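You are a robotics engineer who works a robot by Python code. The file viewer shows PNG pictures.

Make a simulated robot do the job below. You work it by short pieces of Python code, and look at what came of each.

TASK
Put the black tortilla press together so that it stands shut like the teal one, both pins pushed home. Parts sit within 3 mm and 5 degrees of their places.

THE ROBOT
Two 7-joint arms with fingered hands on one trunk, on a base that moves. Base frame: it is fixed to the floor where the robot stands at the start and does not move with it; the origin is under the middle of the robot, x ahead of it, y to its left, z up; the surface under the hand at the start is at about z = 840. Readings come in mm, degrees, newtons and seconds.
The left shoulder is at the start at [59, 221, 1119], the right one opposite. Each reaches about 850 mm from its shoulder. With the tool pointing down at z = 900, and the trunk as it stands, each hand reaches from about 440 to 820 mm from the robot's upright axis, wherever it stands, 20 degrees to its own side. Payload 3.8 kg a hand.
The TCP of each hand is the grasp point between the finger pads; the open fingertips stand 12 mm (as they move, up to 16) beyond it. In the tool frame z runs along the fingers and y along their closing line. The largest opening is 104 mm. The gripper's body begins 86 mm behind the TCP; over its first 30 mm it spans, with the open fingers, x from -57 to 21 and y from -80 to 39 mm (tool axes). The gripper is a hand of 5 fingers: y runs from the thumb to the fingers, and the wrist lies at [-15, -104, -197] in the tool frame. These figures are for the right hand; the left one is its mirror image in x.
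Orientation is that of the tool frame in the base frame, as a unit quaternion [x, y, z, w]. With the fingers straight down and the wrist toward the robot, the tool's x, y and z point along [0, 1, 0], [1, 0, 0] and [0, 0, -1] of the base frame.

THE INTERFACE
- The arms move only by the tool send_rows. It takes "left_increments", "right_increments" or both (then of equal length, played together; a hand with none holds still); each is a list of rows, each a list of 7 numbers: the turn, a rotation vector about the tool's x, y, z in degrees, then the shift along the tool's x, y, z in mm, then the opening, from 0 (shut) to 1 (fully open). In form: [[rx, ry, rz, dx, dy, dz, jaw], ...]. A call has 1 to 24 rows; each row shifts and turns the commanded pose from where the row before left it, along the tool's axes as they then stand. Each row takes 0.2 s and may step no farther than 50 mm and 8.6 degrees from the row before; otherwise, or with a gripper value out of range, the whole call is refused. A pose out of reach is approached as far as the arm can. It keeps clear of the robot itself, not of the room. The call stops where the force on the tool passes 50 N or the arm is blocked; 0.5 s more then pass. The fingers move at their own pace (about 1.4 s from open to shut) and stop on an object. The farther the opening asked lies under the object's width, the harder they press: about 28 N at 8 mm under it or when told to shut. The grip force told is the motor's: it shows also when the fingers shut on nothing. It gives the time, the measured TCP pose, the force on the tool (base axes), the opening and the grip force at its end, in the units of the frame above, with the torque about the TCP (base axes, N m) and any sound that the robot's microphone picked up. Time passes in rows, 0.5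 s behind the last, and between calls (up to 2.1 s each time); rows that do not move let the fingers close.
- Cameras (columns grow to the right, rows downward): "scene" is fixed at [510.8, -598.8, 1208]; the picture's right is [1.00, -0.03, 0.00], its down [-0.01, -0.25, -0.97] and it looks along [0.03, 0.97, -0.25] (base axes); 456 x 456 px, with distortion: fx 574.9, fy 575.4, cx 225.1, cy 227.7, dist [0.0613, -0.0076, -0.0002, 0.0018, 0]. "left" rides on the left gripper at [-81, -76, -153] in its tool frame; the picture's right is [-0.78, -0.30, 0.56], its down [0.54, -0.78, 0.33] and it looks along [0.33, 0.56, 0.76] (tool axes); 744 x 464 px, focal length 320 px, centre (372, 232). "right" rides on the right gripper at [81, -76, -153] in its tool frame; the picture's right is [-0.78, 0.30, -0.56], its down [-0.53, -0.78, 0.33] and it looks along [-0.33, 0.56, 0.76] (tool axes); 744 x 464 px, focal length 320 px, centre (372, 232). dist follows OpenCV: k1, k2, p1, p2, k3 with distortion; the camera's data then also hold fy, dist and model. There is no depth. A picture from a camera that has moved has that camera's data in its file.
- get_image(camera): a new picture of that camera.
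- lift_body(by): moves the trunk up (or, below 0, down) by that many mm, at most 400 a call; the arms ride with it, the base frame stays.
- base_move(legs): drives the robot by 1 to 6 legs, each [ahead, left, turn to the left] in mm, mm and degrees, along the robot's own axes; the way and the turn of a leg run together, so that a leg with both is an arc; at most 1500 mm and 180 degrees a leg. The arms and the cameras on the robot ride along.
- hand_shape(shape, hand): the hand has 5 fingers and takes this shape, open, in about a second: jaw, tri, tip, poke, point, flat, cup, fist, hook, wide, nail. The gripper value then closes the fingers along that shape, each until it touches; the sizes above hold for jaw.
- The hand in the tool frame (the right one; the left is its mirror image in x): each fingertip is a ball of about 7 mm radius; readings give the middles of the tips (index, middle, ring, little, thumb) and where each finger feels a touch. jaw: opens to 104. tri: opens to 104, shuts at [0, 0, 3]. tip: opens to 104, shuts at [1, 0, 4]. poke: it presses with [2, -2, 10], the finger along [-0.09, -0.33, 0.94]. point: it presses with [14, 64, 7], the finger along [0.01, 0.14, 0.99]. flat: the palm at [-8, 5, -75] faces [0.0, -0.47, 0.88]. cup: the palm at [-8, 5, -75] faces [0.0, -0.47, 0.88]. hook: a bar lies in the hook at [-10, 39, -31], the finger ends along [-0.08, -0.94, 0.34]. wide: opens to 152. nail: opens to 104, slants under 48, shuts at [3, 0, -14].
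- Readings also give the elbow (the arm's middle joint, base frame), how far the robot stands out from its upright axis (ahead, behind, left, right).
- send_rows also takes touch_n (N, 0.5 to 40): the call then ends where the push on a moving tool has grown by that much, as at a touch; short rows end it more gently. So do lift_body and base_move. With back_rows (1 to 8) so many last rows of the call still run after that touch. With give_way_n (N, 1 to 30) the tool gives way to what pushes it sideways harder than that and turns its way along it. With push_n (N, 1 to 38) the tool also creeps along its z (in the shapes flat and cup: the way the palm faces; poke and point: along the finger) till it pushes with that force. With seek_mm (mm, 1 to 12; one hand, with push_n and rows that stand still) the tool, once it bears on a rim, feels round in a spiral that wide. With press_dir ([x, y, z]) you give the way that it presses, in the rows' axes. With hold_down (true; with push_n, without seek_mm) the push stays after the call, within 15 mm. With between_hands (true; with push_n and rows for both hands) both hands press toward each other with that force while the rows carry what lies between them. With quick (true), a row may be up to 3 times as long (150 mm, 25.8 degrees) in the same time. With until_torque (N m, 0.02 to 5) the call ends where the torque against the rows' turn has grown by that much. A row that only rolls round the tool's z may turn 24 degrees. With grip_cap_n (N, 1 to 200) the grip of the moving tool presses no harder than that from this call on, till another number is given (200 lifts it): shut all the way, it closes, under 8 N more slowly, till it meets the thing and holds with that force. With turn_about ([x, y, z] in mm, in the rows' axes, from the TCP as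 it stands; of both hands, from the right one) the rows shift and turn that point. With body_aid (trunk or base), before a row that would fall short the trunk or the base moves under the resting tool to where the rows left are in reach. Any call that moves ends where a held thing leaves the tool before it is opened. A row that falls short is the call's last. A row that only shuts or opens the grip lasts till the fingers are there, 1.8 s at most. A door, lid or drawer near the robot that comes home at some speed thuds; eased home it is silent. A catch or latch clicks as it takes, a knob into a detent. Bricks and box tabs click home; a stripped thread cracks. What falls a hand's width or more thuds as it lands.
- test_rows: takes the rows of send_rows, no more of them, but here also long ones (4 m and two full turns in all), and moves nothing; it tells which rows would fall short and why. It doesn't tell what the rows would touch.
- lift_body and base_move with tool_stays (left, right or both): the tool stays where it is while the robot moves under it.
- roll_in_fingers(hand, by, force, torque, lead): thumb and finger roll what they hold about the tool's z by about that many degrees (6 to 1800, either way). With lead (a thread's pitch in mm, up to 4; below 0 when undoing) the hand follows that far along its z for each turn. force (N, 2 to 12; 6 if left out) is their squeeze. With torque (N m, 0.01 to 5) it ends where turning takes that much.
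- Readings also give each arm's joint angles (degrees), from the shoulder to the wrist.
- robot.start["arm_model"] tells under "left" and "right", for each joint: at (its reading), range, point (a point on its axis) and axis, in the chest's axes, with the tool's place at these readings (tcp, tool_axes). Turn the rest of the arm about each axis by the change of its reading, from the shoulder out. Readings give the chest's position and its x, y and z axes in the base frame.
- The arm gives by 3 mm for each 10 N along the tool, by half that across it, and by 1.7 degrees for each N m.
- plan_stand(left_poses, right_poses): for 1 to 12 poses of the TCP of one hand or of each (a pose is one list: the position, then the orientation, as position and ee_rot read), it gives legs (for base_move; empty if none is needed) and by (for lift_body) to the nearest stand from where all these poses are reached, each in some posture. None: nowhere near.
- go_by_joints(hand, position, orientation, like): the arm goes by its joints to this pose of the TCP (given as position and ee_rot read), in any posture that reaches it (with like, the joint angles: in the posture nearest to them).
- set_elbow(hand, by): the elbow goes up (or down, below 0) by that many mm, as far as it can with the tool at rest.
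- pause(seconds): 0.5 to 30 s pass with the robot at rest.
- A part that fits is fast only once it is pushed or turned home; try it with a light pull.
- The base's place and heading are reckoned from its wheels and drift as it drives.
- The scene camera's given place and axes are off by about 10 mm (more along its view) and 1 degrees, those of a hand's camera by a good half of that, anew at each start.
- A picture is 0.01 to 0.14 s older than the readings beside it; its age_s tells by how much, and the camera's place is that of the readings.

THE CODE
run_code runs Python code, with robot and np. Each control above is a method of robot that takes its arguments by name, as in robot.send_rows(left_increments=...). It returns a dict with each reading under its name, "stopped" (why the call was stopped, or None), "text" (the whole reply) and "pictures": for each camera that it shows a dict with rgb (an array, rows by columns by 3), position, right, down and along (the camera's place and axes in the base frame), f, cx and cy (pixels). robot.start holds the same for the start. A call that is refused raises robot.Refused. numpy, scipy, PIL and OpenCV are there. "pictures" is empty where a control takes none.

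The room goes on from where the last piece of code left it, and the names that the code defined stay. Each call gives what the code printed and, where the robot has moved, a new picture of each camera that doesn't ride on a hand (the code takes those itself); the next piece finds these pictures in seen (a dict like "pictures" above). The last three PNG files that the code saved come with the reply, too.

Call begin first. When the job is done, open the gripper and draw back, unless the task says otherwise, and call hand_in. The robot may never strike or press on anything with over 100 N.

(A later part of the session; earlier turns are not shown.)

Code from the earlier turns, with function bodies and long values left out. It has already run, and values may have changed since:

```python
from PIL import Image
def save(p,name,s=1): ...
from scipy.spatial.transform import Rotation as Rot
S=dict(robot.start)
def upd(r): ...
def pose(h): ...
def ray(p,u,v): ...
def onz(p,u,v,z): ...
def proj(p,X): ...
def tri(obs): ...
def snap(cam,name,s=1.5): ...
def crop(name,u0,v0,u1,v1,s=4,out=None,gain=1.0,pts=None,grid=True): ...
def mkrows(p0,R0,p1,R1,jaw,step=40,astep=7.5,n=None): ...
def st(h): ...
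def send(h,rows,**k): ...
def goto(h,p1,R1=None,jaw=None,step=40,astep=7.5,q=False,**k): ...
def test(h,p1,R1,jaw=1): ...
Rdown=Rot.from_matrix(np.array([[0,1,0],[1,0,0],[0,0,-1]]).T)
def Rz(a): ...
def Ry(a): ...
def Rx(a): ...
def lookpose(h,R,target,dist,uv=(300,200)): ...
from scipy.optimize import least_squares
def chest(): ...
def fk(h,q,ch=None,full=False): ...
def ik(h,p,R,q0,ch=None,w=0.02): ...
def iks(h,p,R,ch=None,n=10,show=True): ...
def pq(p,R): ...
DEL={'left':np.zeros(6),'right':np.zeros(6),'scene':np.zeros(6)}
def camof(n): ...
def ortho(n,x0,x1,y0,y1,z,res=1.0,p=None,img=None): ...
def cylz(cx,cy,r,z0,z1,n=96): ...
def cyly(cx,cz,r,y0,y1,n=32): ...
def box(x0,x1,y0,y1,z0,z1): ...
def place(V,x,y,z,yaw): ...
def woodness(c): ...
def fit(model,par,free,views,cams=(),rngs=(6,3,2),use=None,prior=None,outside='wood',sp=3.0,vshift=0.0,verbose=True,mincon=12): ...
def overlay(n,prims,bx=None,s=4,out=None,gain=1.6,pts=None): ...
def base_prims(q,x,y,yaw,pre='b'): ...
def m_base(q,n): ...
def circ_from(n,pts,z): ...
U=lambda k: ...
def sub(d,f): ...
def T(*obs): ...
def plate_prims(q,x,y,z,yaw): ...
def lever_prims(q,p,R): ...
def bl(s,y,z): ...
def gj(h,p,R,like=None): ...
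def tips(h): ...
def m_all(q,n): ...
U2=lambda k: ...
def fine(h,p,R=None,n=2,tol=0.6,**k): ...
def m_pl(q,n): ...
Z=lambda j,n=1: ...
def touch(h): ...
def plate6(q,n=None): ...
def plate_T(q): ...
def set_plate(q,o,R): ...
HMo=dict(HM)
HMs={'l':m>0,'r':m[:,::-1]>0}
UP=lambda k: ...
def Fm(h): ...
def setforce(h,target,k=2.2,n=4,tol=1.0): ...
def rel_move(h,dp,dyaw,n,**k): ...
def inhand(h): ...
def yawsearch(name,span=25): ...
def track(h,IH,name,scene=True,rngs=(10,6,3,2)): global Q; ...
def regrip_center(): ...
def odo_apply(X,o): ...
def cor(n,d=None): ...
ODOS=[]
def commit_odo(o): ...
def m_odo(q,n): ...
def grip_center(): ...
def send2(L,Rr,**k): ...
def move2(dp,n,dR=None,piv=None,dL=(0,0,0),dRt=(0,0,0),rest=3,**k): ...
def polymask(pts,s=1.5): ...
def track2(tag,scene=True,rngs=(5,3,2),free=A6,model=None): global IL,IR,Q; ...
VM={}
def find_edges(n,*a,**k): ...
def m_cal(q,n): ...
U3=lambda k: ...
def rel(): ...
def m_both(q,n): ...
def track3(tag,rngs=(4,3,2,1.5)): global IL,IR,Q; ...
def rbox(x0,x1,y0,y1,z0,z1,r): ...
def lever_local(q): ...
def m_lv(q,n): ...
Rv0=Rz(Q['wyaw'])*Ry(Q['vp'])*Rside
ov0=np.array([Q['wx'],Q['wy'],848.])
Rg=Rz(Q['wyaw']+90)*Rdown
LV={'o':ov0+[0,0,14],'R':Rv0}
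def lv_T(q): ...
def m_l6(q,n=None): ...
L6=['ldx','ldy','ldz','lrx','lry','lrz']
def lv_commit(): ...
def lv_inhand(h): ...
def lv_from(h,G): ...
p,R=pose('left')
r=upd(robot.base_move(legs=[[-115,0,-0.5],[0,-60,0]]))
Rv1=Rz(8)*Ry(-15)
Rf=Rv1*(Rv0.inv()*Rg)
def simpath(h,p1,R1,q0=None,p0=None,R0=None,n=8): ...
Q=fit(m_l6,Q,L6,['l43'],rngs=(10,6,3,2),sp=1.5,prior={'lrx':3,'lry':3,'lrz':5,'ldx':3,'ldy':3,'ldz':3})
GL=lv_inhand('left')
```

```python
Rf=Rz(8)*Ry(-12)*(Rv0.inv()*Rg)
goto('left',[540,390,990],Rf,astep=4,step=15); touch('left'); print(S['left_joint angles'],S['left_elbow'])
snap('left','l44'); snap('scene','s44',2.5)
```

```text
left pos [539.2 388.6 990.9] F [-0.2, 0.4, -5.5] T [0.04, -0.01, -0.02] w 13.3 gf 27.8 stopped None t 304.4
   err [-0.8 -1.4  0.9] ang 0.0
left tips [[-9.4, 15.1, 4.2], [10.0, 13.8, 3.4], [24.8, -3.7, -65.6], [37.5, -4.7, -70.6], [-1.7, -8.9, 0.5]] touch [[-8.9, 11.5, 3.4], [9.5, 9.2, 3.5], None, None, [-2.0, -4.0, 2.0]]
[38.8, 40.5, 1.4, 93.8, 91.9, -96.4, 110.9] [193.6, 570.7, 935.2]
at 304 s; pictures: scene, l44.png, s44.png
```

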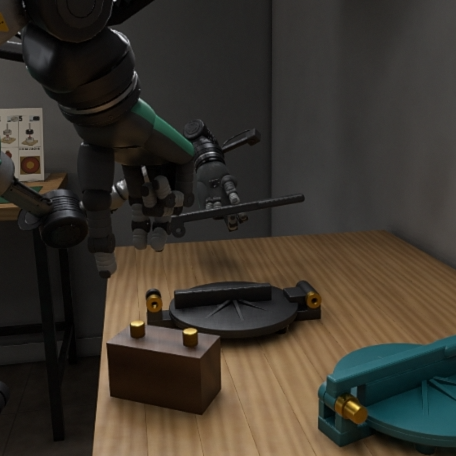

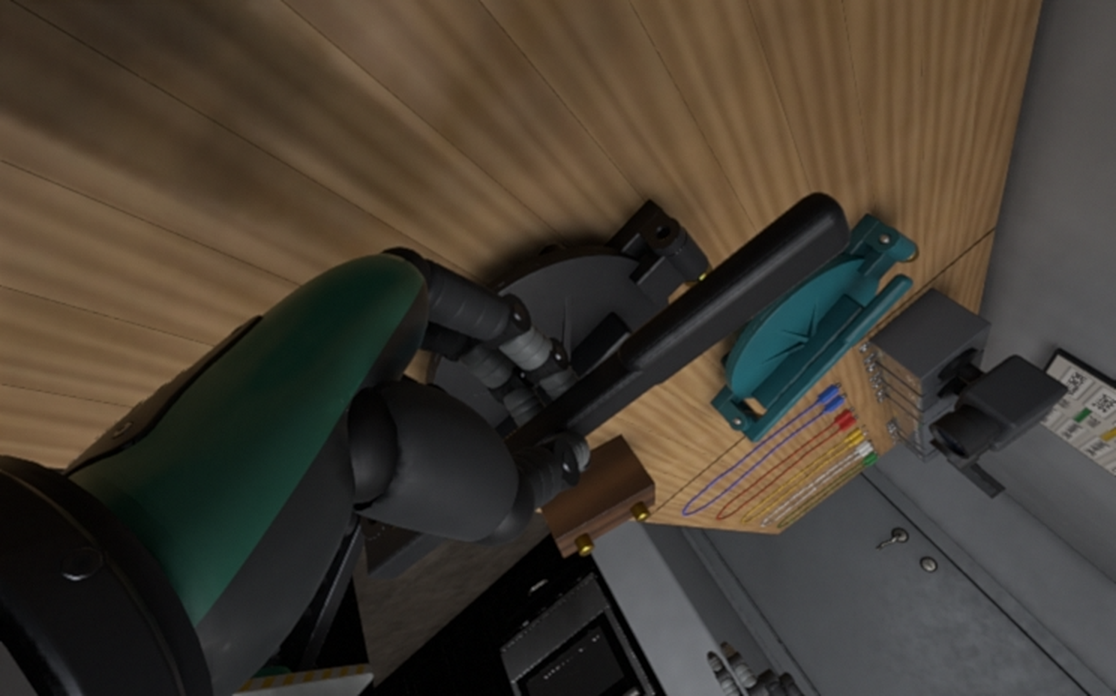

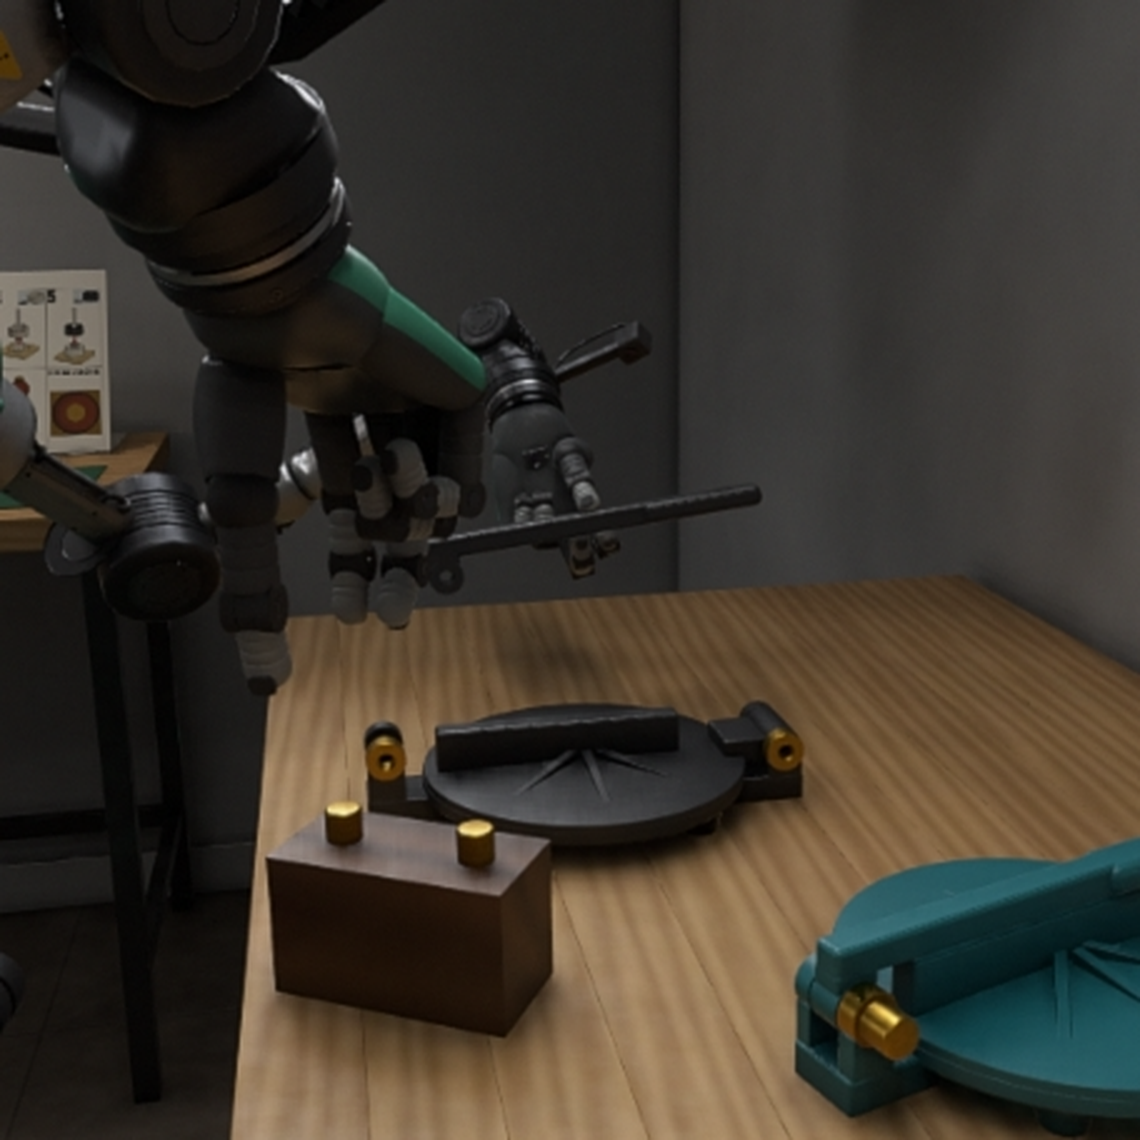

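```python
upd(robot.set_elbow(hand='left',by=90)); print(S['left_joint angles'],S['left_elbow']); st('left')
Rv=Rz(8)*Rdown; print(S['right_joint angles'])
q=simpath('right',[480,150,990],Rv,n=4)
goto('right',[480,150,990],Rv,jaw=0.4); print(S['right_joint angles'],S['right_elbow'])
snap('right','r45'); snap('left','l45',0); snap('scene','s45',0)
```

```text
[47.6, 64.3, -26.6, 93.7, 115.8, -75.2, 105.6] [159.9, 635.4, 1020.8]
left pos [541.  389.8 989.5] F [0.4, 0.5, -4.7] T [0.03, 0.01, 0.02] w 13.4 gf 27.8 stopped None t 305.7
[86.5, 77.3, -49.6, 110.2, 117.7, -85.6, -32.3]
   [ 93.  74. -59. 119. 105. -75.  -7.] e 0.0 m 25 [ 164. -336. 1116.]
   [100.  65. -70. 124.  88. -72.  23.] e 0.0 m 20 [ 207. -315. 1125.]
   [108.  51. -81. 124.  73. -76.  52.] e 0.0 m 20 [ 261. -271. 1145.]
   [113.  34. -90. 117.  67. -82.  77.] e 0.0 m 27 [ 309. -201. 1173.]
right pos [481.4 149.2 992. ] F [0.0, -0.8, 0.4] T [0.01, 0.03, -0.01] w 41.1 gf 0.0 stopped None t 308.0
   err [ 1.4 -0.8  2. ] ang 0.3
[95.1, 31.4, -72.1, 116.4, 57.0, -94.7, 70.0] [320.8, -190.7, 1100.0]
at 308 s; pictures: scene, r45.png
```

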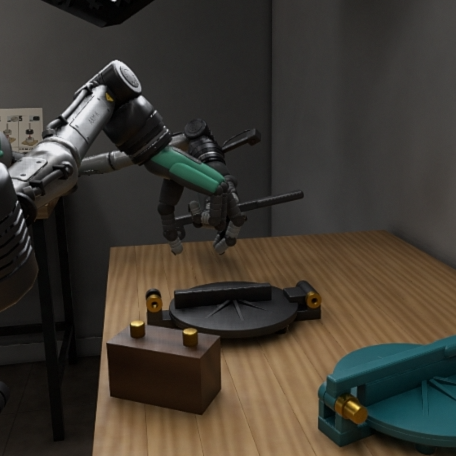

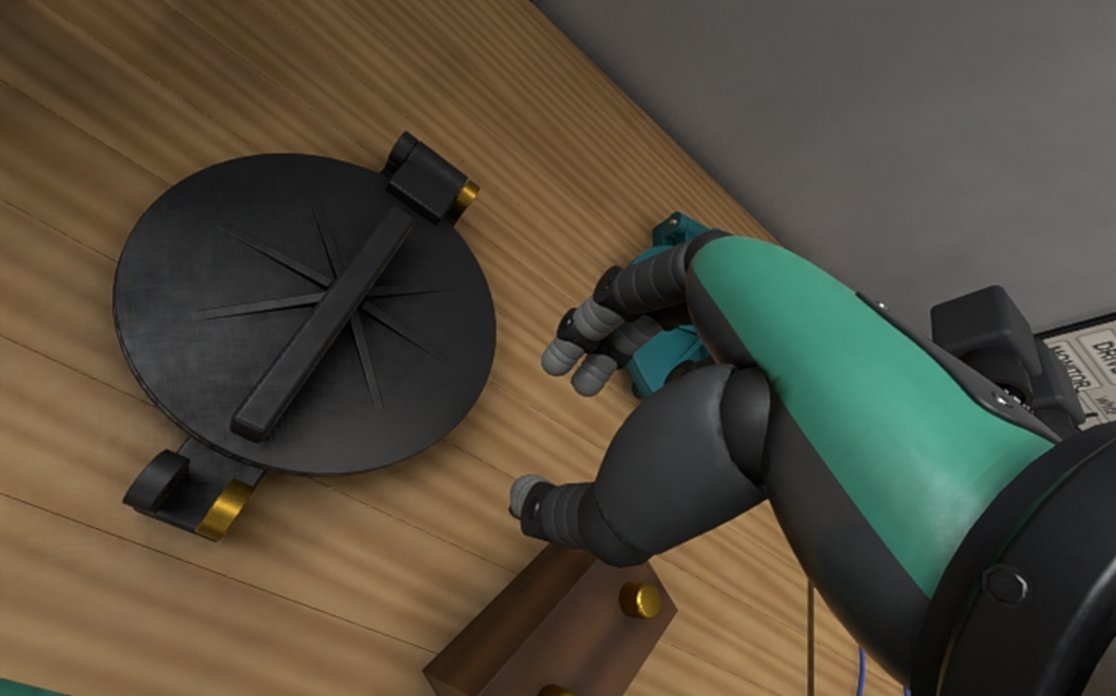

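```python
def plate_on_base(q):
    o=place(np.array([[q['ds'],q['dy'],q['zb1']]]),q['bx'],q['by'],0,q['byaw'])[0]
    return plate_prims(q,o[0],o[1],o[2],q['byaw']+q['da'])
def m_press(q,n):
    d=base_prims(q,q['bx'],q['by'],q['byaw']); d.update(plate_on_base(q)); return d
Q.update(ds=0,dy=0,da=0); VM['r45']=HMs['r']|HMo['r']; SHAD=0.6
Q=fit(m_press,Q,['bx','by','byaw'],['r45'],rngs=(8,4,2),use=U3,sp=1.5)
Q=fit(m_press,Q,['bx','by','byaw','ds','dy','da'],['r45'],rngs=(2,1.5),use=U3,sp=1.5,prior={'ds':1,'dy':1,'da':1})
overlay('r45',m_press(Q,0),out='a.png',s=3.6,gain=2)
def sync_scene(name):
    global Q
    Q.update(ox=0,oy=0,oa=0)
    q=fit(lambda q,n:{k:odo_apply(V,[q['ox'],q['oy'],q['oa']]) for k,V in m_press(q,n).items()},Q,['ox','oy'],[name],rngs=(4,2,1.5),use=U3,sp=1.5)
    ODOS.append(np.array([-q['ox'],-q['oy'],0]))
sync_scene('s45'); overlay('s45',m_press(Q,0),out='b.png',s=6)
lv_from('left',GL); VM['l45']=HMs['l']; Q['lry']=0
print(LV['R'].as_euler('ZYX',degrees=True))
LV['o'],LV['R']=pose('left')[0]+pose('left')[1].apply(GL[0]),pose('left')[1]*GL[1]
Q['lry']=4; lv_commit()
overlay('l45',m_l6(Q),out='c.png',s=3,gain=2)
```

```text
{'r45': (511, 0.87)}
{'bx': 528.34, 'by': 255.31, 'byaw': 7.92}
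{'r45': (491, 0.27)}
{'bx': 528.08, 'by': 255.68, 'byaw': 8.07, 'ds': 2.04, 'dy': -0.72, 'da': -0.12}
{'s45': (148, 0.13)}
{'ox': -0.31, 'oy': -1.67}
[  7.4 -15.6  -1.3]
at 308 s; pictures: a.png, b.png, c.png
```

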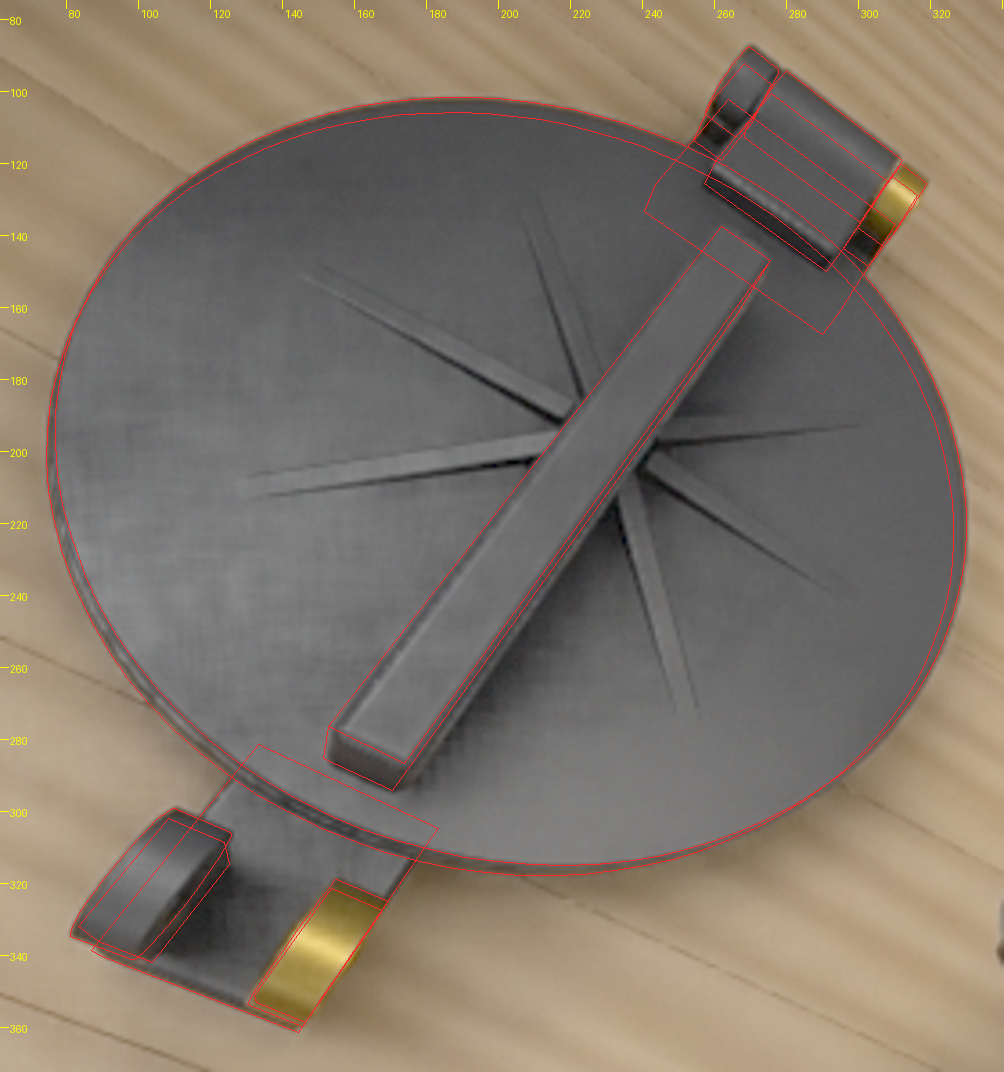

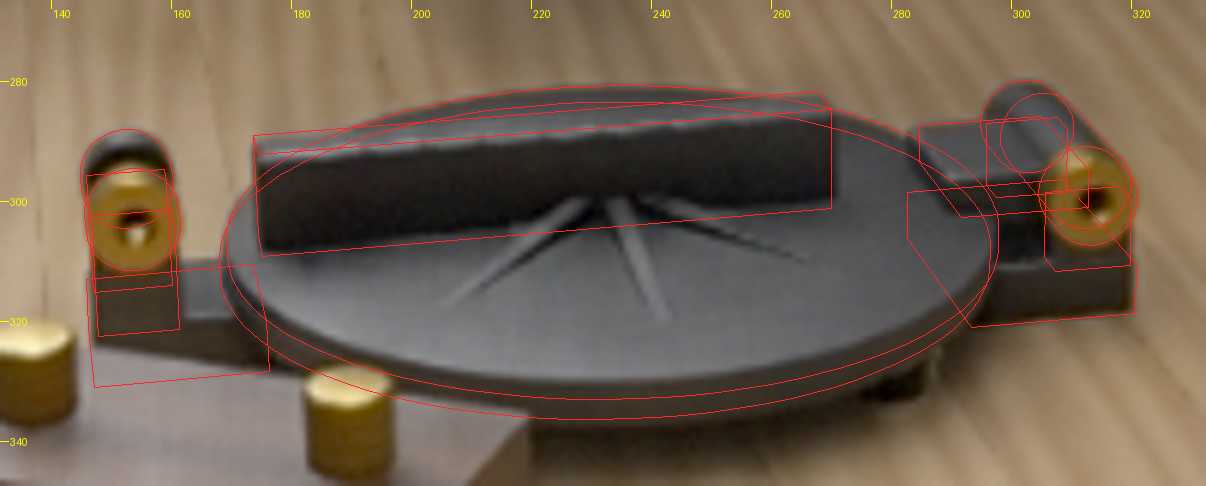

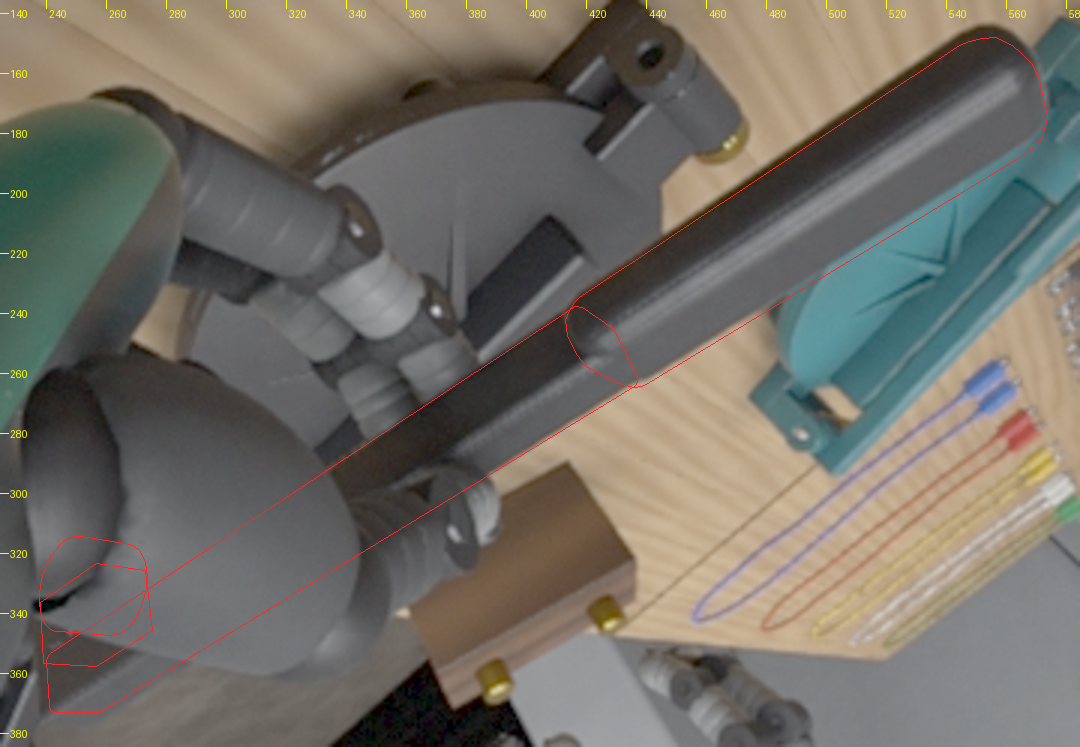

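```python
Q['ds']=1.0
SHAD=0
Q=fit(m_l6,Q,L6,['l45'],rngs=(4,3,2),sp=1.5,outside=None,prior={'lrx':2,'lry':2,'lrz':2,'ldx':2,'ldy':2,'ldz':2}); lv_commit(); GL=lv_inhand('left'); print(LV['R'].as_euler('ZYX',degrees=True))
def lever_to(h,G,o,R,**k):
    Rt=R*G[1].inv(); return goto(h,np.array(o)-Rt.apply(G[0]),Rt,**k)
Rl=Rz(Q['byaw'])*Ry(-20)
lever_to('left',GL,bl(-116,0,935),Rl,step=10,astep=2)
lever_to('left',GL,bl(-116,0,910),Rl,step=5,astep=2)
lv_from('left',GL); snap('right','r46'); snap('left','l46',0); snap('scene','s46',0)
overlay('r46',m_l6(Q),out='a.png',s=3,gain=2); overlay('s46',m_l6(Q),out='b.png',s=5,gain=2)
```

```text
{'l45': (306, 0.05)}
{'ldx': 0.51, 'ldy': 2.28, 'ldz': 1.2, 'lrx': -0.06, 'lry': 1.21, 'lrz': -0.61}
tcp in lever [105.7   2.1  22.8] axes in tool [[-1.0, 0.03, 0.0], [0.0, 0.02, -1.0], [-0.03, -1.0, -0.02]]
[  6.6 -10.4  -0.7]
left pos [503.3 254.7 992.9] F [0.3, 0.7, -4.6] T [0.0, 0.03, -0.02] w 13.4 gf 27.9 stopped None t 312.1
   err [-0.3  0.4  0.3] ang 0.3
left pos [502.5 252.4 968.5] F [-0.2, 0.0, -3.8] T [0.02, 0.09, 0.01] w 12.6 gf 28.6 stopped None t 314.4
   err [-1.1 -1.9  0.9] ang 0.5
at 314 s; pictures: scene, r46.png, a.png, b.png
```

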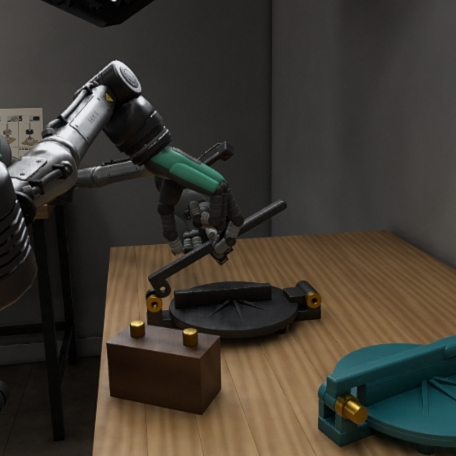

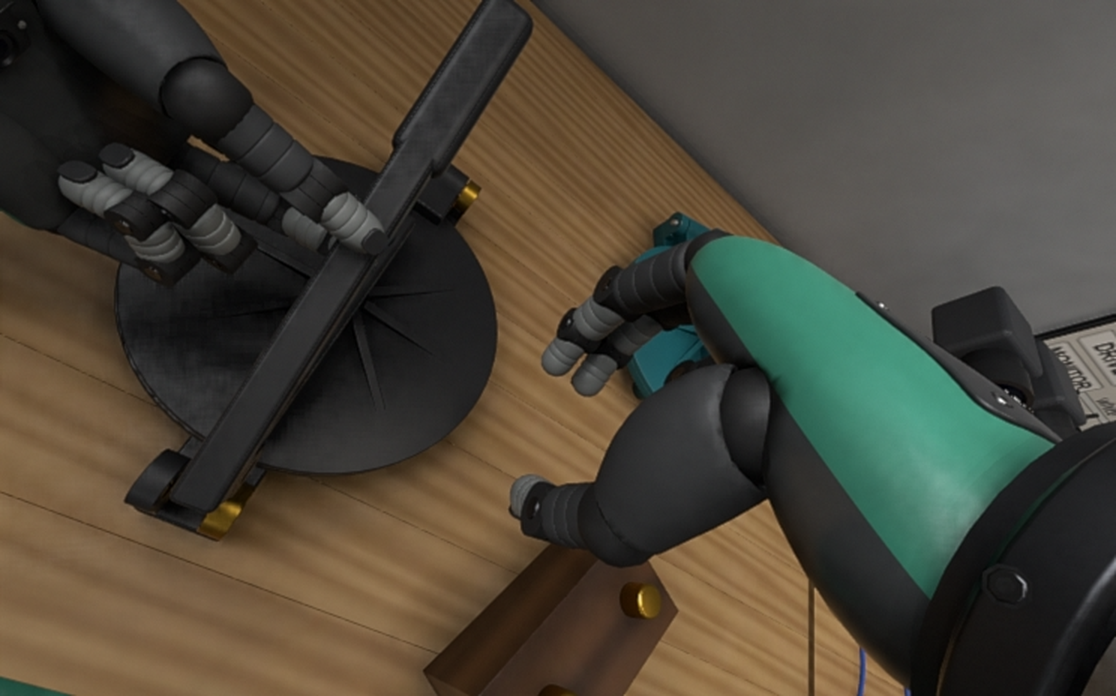

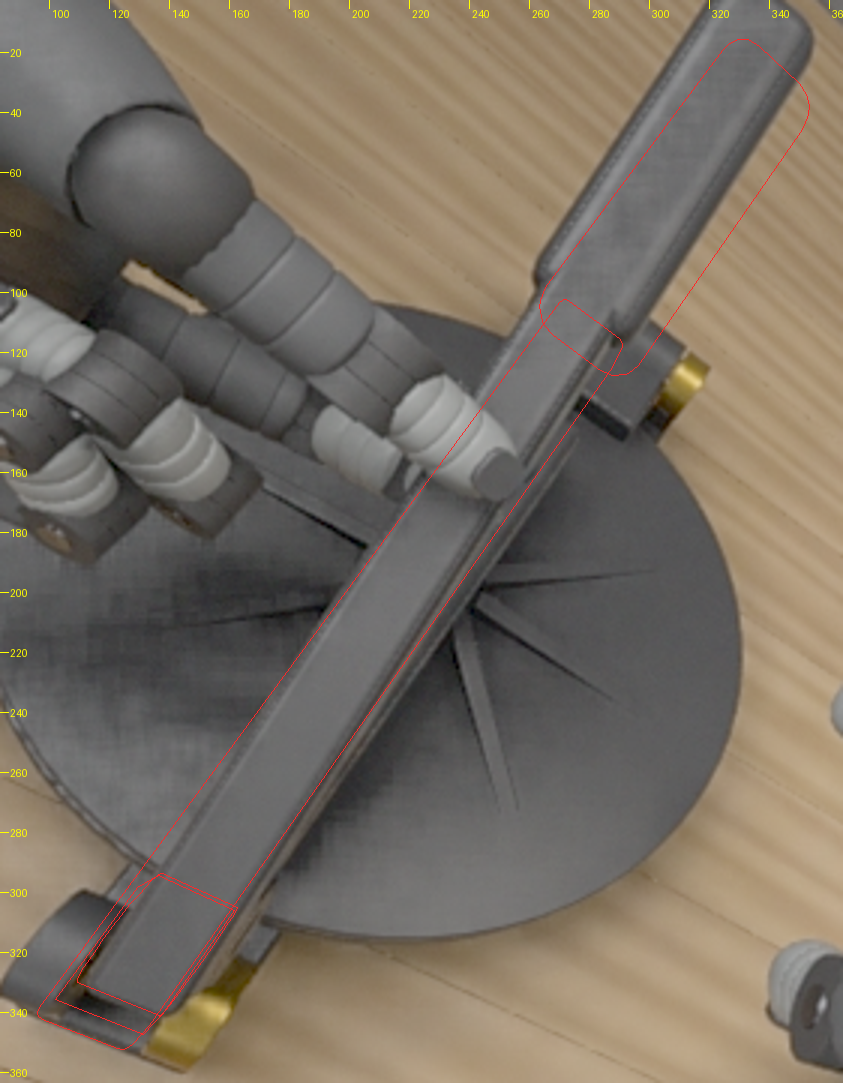

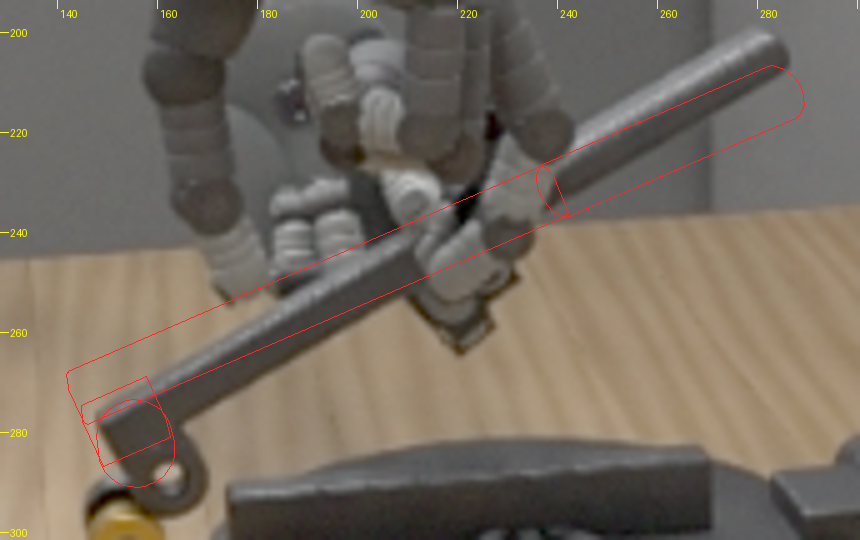

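```python
def lvrel():
    B=Rz(Q['byaw']); b=np.array([Q['bx'],Q['by'],0]); e=(B.inv()*LV['R']).as_euler('ZYX',degrees=True)
    hpos=B.inv().apply(LV['o']-b); print('hole',np.round(hpos,2),'handle',np.round(B.inv().apply(LV['o']+LV['R'].apply([180,0,20.4])-b),2),'ypr',np.round(e,2)); return hpos,e
LV['R0']=None
dv=Rz(Q['byaw']).apply([0,-6.3,0]); Q.update(lrx=dv[0],lry=dv[1],lrz=0,ldx=1,ldy=1,ldz=0); lv_commit()
def lv_fit(vs,rngs=(8,5,3,2),pr=3):
    global Q
    Q=fit(m_l6,Q,L6,vs,rngs=rngs,sp=1.5,outside=None,prior={k:pr for k in L6},vshift=0.2,mincon=8); lv_commit(); return lvrel()
VM['r46']=HMs['r']|HMo['r']|polymask([(300,170),(400,200),(390,270),(290,260)]); VM['l46']=HMs['l']
lv_fit(['r46','l46','s46']); GL=lv_inhand('left')
overlay('r46',m_l6(Q),out='a.png',s=3,gain=2); overlay('s46',m_l6(Q),out='b.png',s=5,gain=2); overlay('l46',m_l6(Q),out='c.png',s=3,gain=2)
```

```text
{'r46': (491, 0.45), 'l46': (324, 0.33), 's46': (187, 0.16)}
{'ldx': 1.5, 'ldy': 2.57, 'ldz': 1.07, 'lrx': -0.07, 'lry': -0.3, 'lrz': 2.33}
{'r46': [1.3, 1.4], 'l46': [0.0, -1.0], 's46': [-0.3, 0.9]}
hole [-106.7   -2.1  901. ] handle [  44.2    4.2 1001. ] ypr [  2.4 -27.1  -0.1]
tcp in lever [102.8  -0.9  23.3] axes in tool [[-1.0, -0.09, -0.04], [0.04, 0.01, -1.0], [0.09, -1.0, -0.0]]
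at 314 s; pictures: a.png, b.png, c.png
```

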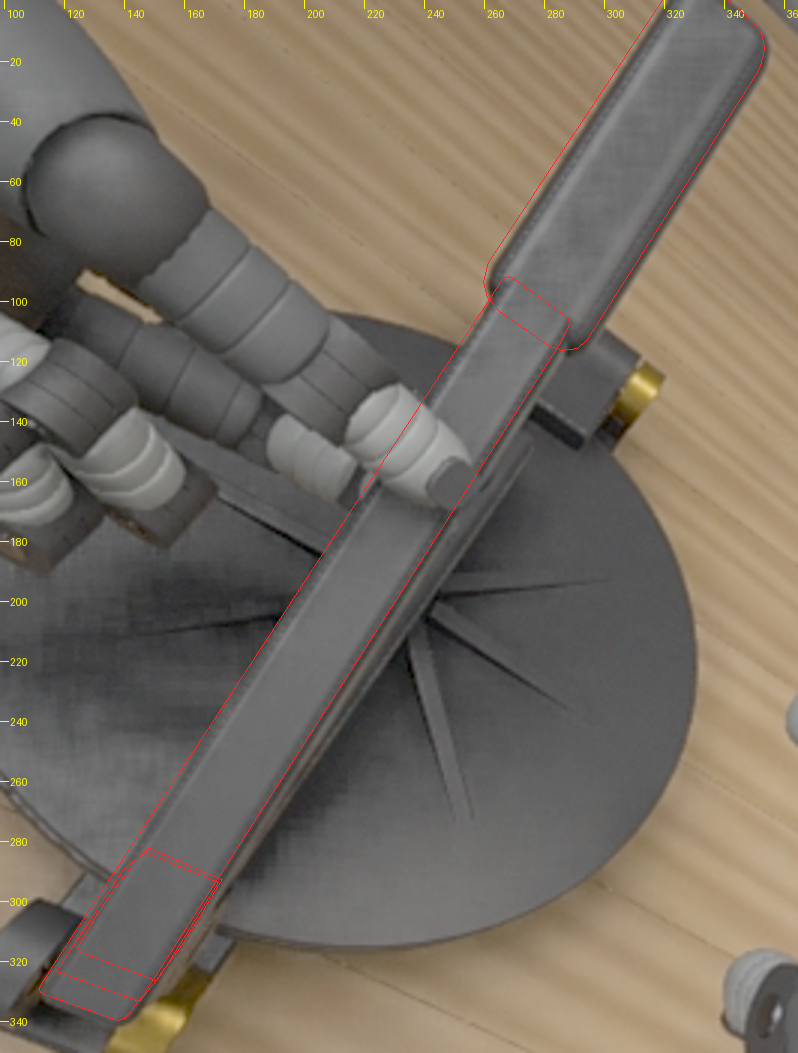

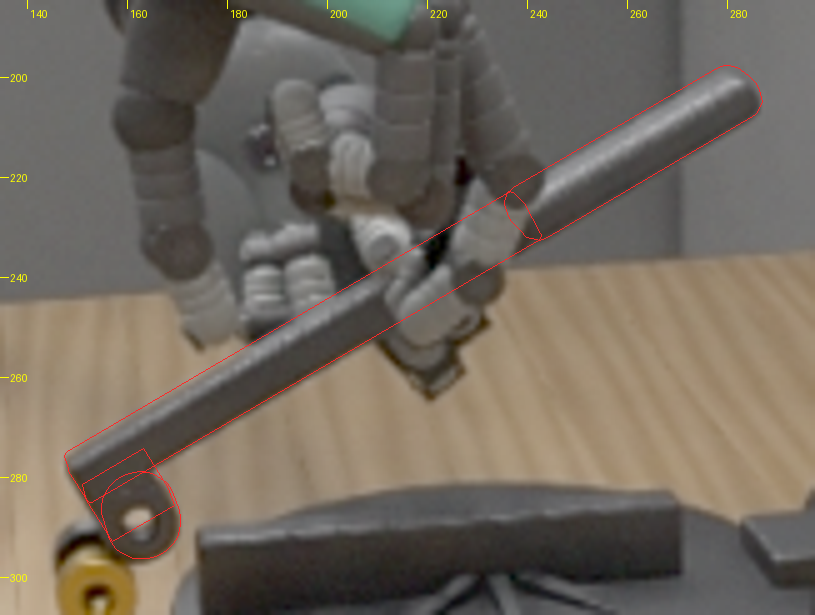

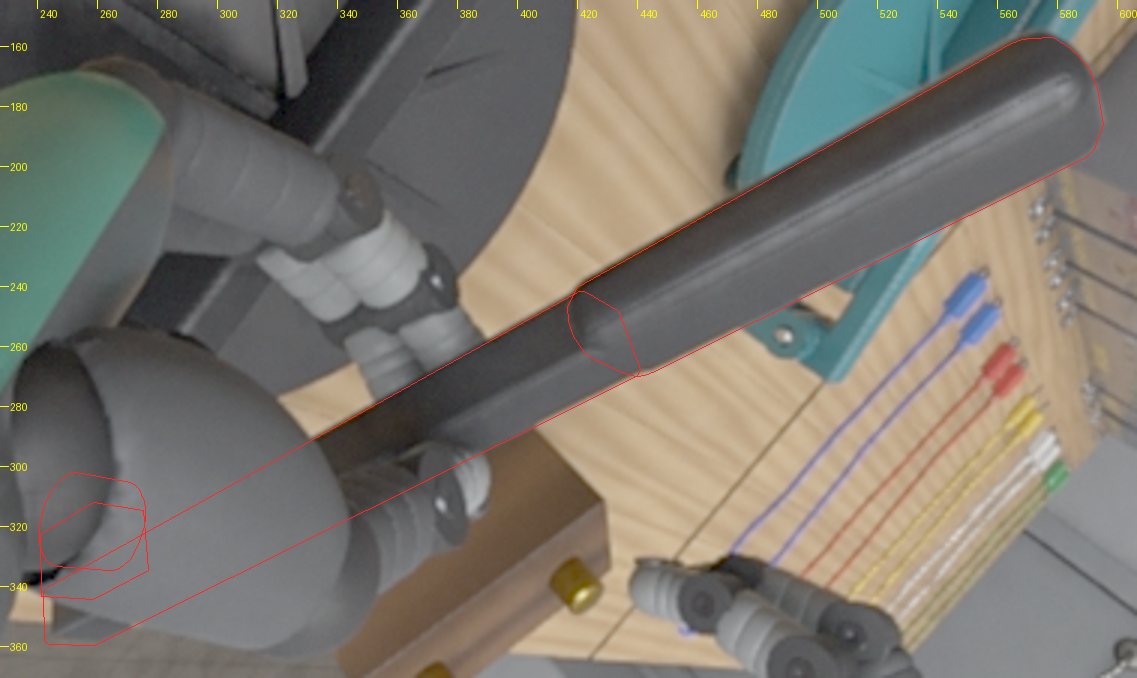

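```python
LASTVS={}
def fit(model,par,free,views,cams=(),rngs=(6,3,2),use=None,prior=None,outside='wood',sp=3.0,vshift=0.0,verbose=True,mincon=12):
    par=dict(par); par0=dict(par); VS={n:np.zeros(2) for n in views}
    vsd={n:(vshift.get(n[0],0.3) if isinstance(vshift,dict) else vshift) for n in views}; usev=any(v>0 for v in vsd.values())
    for rng in rngs:
        E={}
        for n in views:
            pv=cor(n); pv['cx']+=VS[n][0]; pv['cy']+=VS[n][1]
            e=find_edges(n,pv,model(par,n),rng,use,sp,outside,mincon)
            if e:E[n]=e
        G={n:{k:tuple(np.array([x[j] for x in e if x[0]==k]) for j in range(1,6)) for k in set(x[0] for x in e)} for n,e in E.items()}
        x0=np.r_[[par[k] for k in free],np.concatenate([DEL[c] for c in cams]) if cams else [],np.concatenate([VS[n] for n in views]) if usev else []]
        def unpack(x):
            q=dict(par);q.update(zip(free,x));D=dict(DEL);o=len(free)
            for c in cams: D[c]=x[o:o+6];o+=6
            return q,D,{n:(x[o+2*i:o+2*i+2]*(vsd[n]>0) if usev else np.zeros(2)) for i,n in enumerate(views)}
        def f(x,split=False):
            q,D,vs=unpack(x);res={}
            for n,g in G.items():
                p=cor(n,D[camof(n)]);pm=model(q,n);rr=[]
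                for k,(a,b,t,o,nn) in g.items():
                    uv=proj(p,pm[k])+vs[n];rr.append((((uv[a]*(1-t[:,None])+uv[b]*t[:,None])-o)*nn).sum(1))
                res[n]=np.concatenate(rr)
            if split:return res
            ex=[D[c]/np.array([8,8,8,1,1,1.]) for c in cams]+[np.array([(q[k]-par0[k])/(prior or {}).get(k,30.) for k in free])]
            if usev: ex+=[vs[n]/max(vsd[n],1e-3) for n in views]
            return np.concatenate(list(res.values())+ex)
        r=least_squares(f,x0,loss='soft_l1',f_scale=0.5,max_nfev=20)
        par,D,VS=unpack(r.x)
        for c in cams: DEL[c]=D[c].copy()
    res=f(r.x,True); LASTVS.update(VS)
    if verbose:
        print({n:(len(v),round(float(np.median(np.abs(v))),2)) for n,v in res.items()},{k:round(float(par[k]),2) for k in free},{n:np.round(v,1).tolist() for n,v in VS.items()} if usev else '')
    return par
def lv_fit(vs,rngs=(8,5,3,2),pr=3):
    global Q
    Q=fit(m_l6,Q,L6,vs,rngs=rngs,sp=1.5,outside=None,prior={k:pr for k in L6},vshift={'r':0,'l':1.0,'s':0.1},mincon=8); lv_commit(); return lvrel()
def lv_look(tag,h='left',show=True,rngs=(8,5,3,2)):
    global GL
    lv_from(h,GL); snap('right','r'+tag,0); snap('left','l'+tag,0); snap('scene','s'+tag,0)
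    VM['r'+tag]=HMs['r']|HMo['r']; VM['l'+tag]=HMs['l']
    out=lv_fit(['r'+tag,'l'+tag,'s'+tag],rngs); GL=lv_inhand(h)
    if show:
        d=m_l6(Q); d.update({k:v for k,v in m_press(Q,0).items() if k in('bne1','bne2','prib')})
        overlay('r'+tag,d,out='a.png',s=3,gain=2); overlay('s'+tag,d,out='b.png',s=6,gain=2); crop('r'+tag,70,270,200,380,8,out='c.png',gain=2)
    return out
lv_fit(['r46','l46','s46'],(3,2)); GL=lv_inhand('left')
Rl=Rz(Q['byaw'])*Ry(-23)
lever_to('left',GL,bl(-115,0,906),Rl,step=1.5,astep=0.6); send('left',Z(.03,3))
lv_look('47')
```

```text
{'r46': (445, 0.27), 'l46': (323, 0.27), 's46': (217, 0.17)} {'ldx': -0.34, 'ldy': -0.95, 'ldz': 0.3, 'lrx': -1.26, 'lry': -0.08, 'lrz': -0.79} {'r46': [-0.0, -0.0], 'l46': [0.3, -2.9], 's46': [-0.0, 0.8]}
hole [-107.3   -3.3  901.5] handle [  43.8    3.1 1001.1] ypr [  2.2 -26.9  -1.5]
tcp in lever [103.1  -0.1  22.8] axes in tool [[-1.0, -0.09, -0.04], [0.03, 0.03, -1.0], [0.09, -1.0, -0.03]]
left pos [500.3 252.6 966.5] F [1.1, -0.1, -5.9] T [-0.02, -0.01, -0.02] w 14.2 gf 27.8 stopped None t 316.6
   err [ 0.9  1.1 -0.8] ang 0.5
{'r47': (492, 0.68), 'l47': (120, 1.04), 's47': (114, 0.85)} {'ldx': -2.31, 'ldy': -1.78, 'ldz': 4.27, 'lrx': 2.27, 'lry': 0.91, 'lrz': -0.95} {'r47': [0.0, 0.0], 'l47': [-6.8, -9.0], 's47': [-0.0, 2.5]}
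hole [-118.5    3.8  912.4] handle [ 40.6  -2.5 998.6] ypr [ -2.  -22.    2.5]
tcp in lever [103.8   1.1  17.8] axes in tool [[-1.0, -0.08, -0.01], [0.01, -0.0, -1.0], [0.08, -1.0, 0.0]]
at 318 s; pictures: scene, a.png, b.png, c.png
```

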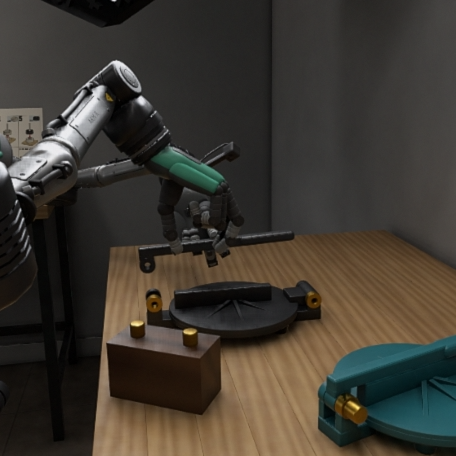

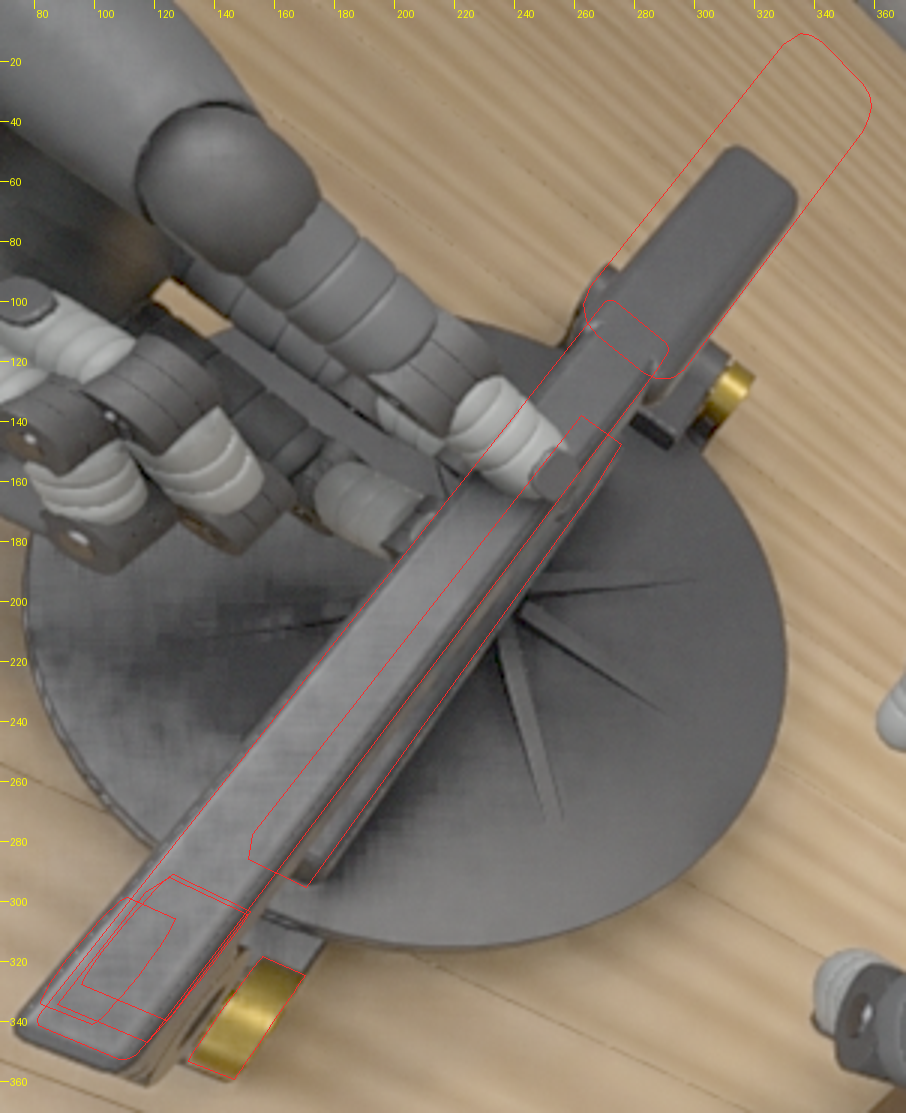

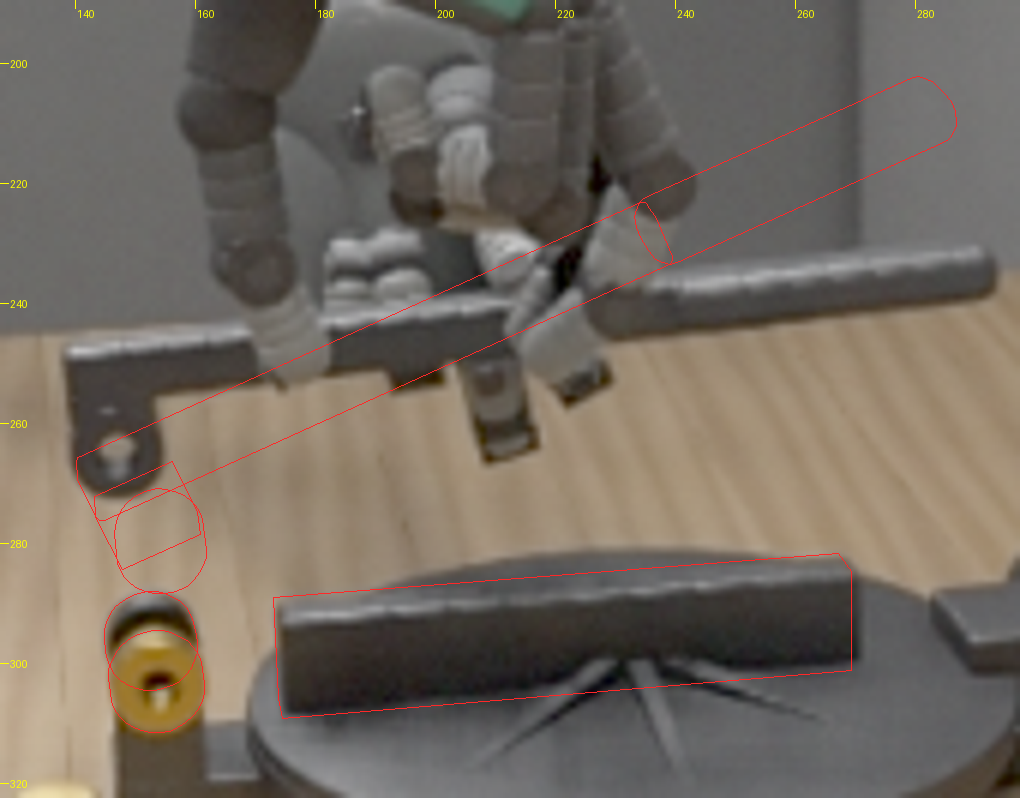

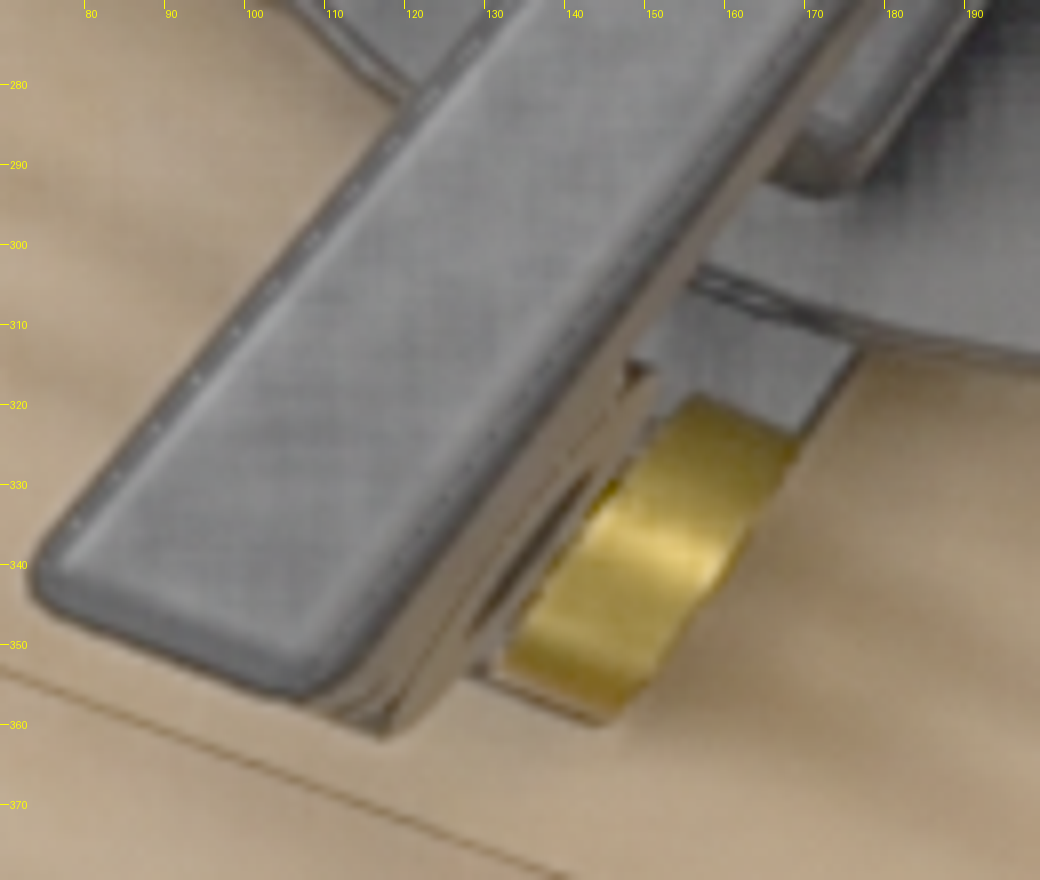

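```python
touch('left')
ims=[]
for i in range(4):
    upd(robot.pause(seconds=0.5)); f=np.array(S['left_fingertips']); print(S['t'],f[0],f[1],f[4],S['left_width'],S['left_gripper_force'],S['left_torque'])
    p=snap('scene','stmp',0); ims.append(p['rgb'][180:330,120:320])
Image.fromarray(np.vstack([np.hstack(ims[:2]),np.hstack(ims[2:])])).resize((1200,900),Image.BICUBIC).save('a.png')
```

```text
left tips [[-8.2, 17.2, 4.1], [11.0, 12.0, 2.4], [24.8, -3.7, -65.6], [37.5, -4.7, -70.6], [-5.7, -7.1, 1.5]] touch [[-9.0, 12.3, 4.4], [9.9, 7.8, 2.2], None, None, [-2.4, -4.1, 0.7]]
318.0 [-8.4 16.2  4.4] [ 9.2 12.8  2.8] [-3.5 -7.8  0.6] 14.0 27.4 [-0.02, 0.03, 0.01]
318.5 [-8.1 14.9  4.2] [11.9 12.8  3. ] [-0.7 -8.2  0.5] 14.7 28.3 [0.0, 0.01, -0.02]
319.0 [-8.5 14.5  2.9] [11.9 12.8  3. ] [-0.7 -8.2  0.5] 14.0 27.9 [0.03, 0.02, 0.02]
319.6 [-8.5 14.5  2.9] [12.4 14.3  2.8] [ 0.8 -8.9  0.9] 14.4 28.2 [0.02, -0.02, -0.01]
at 320 s; pictures: scene, a.png
```

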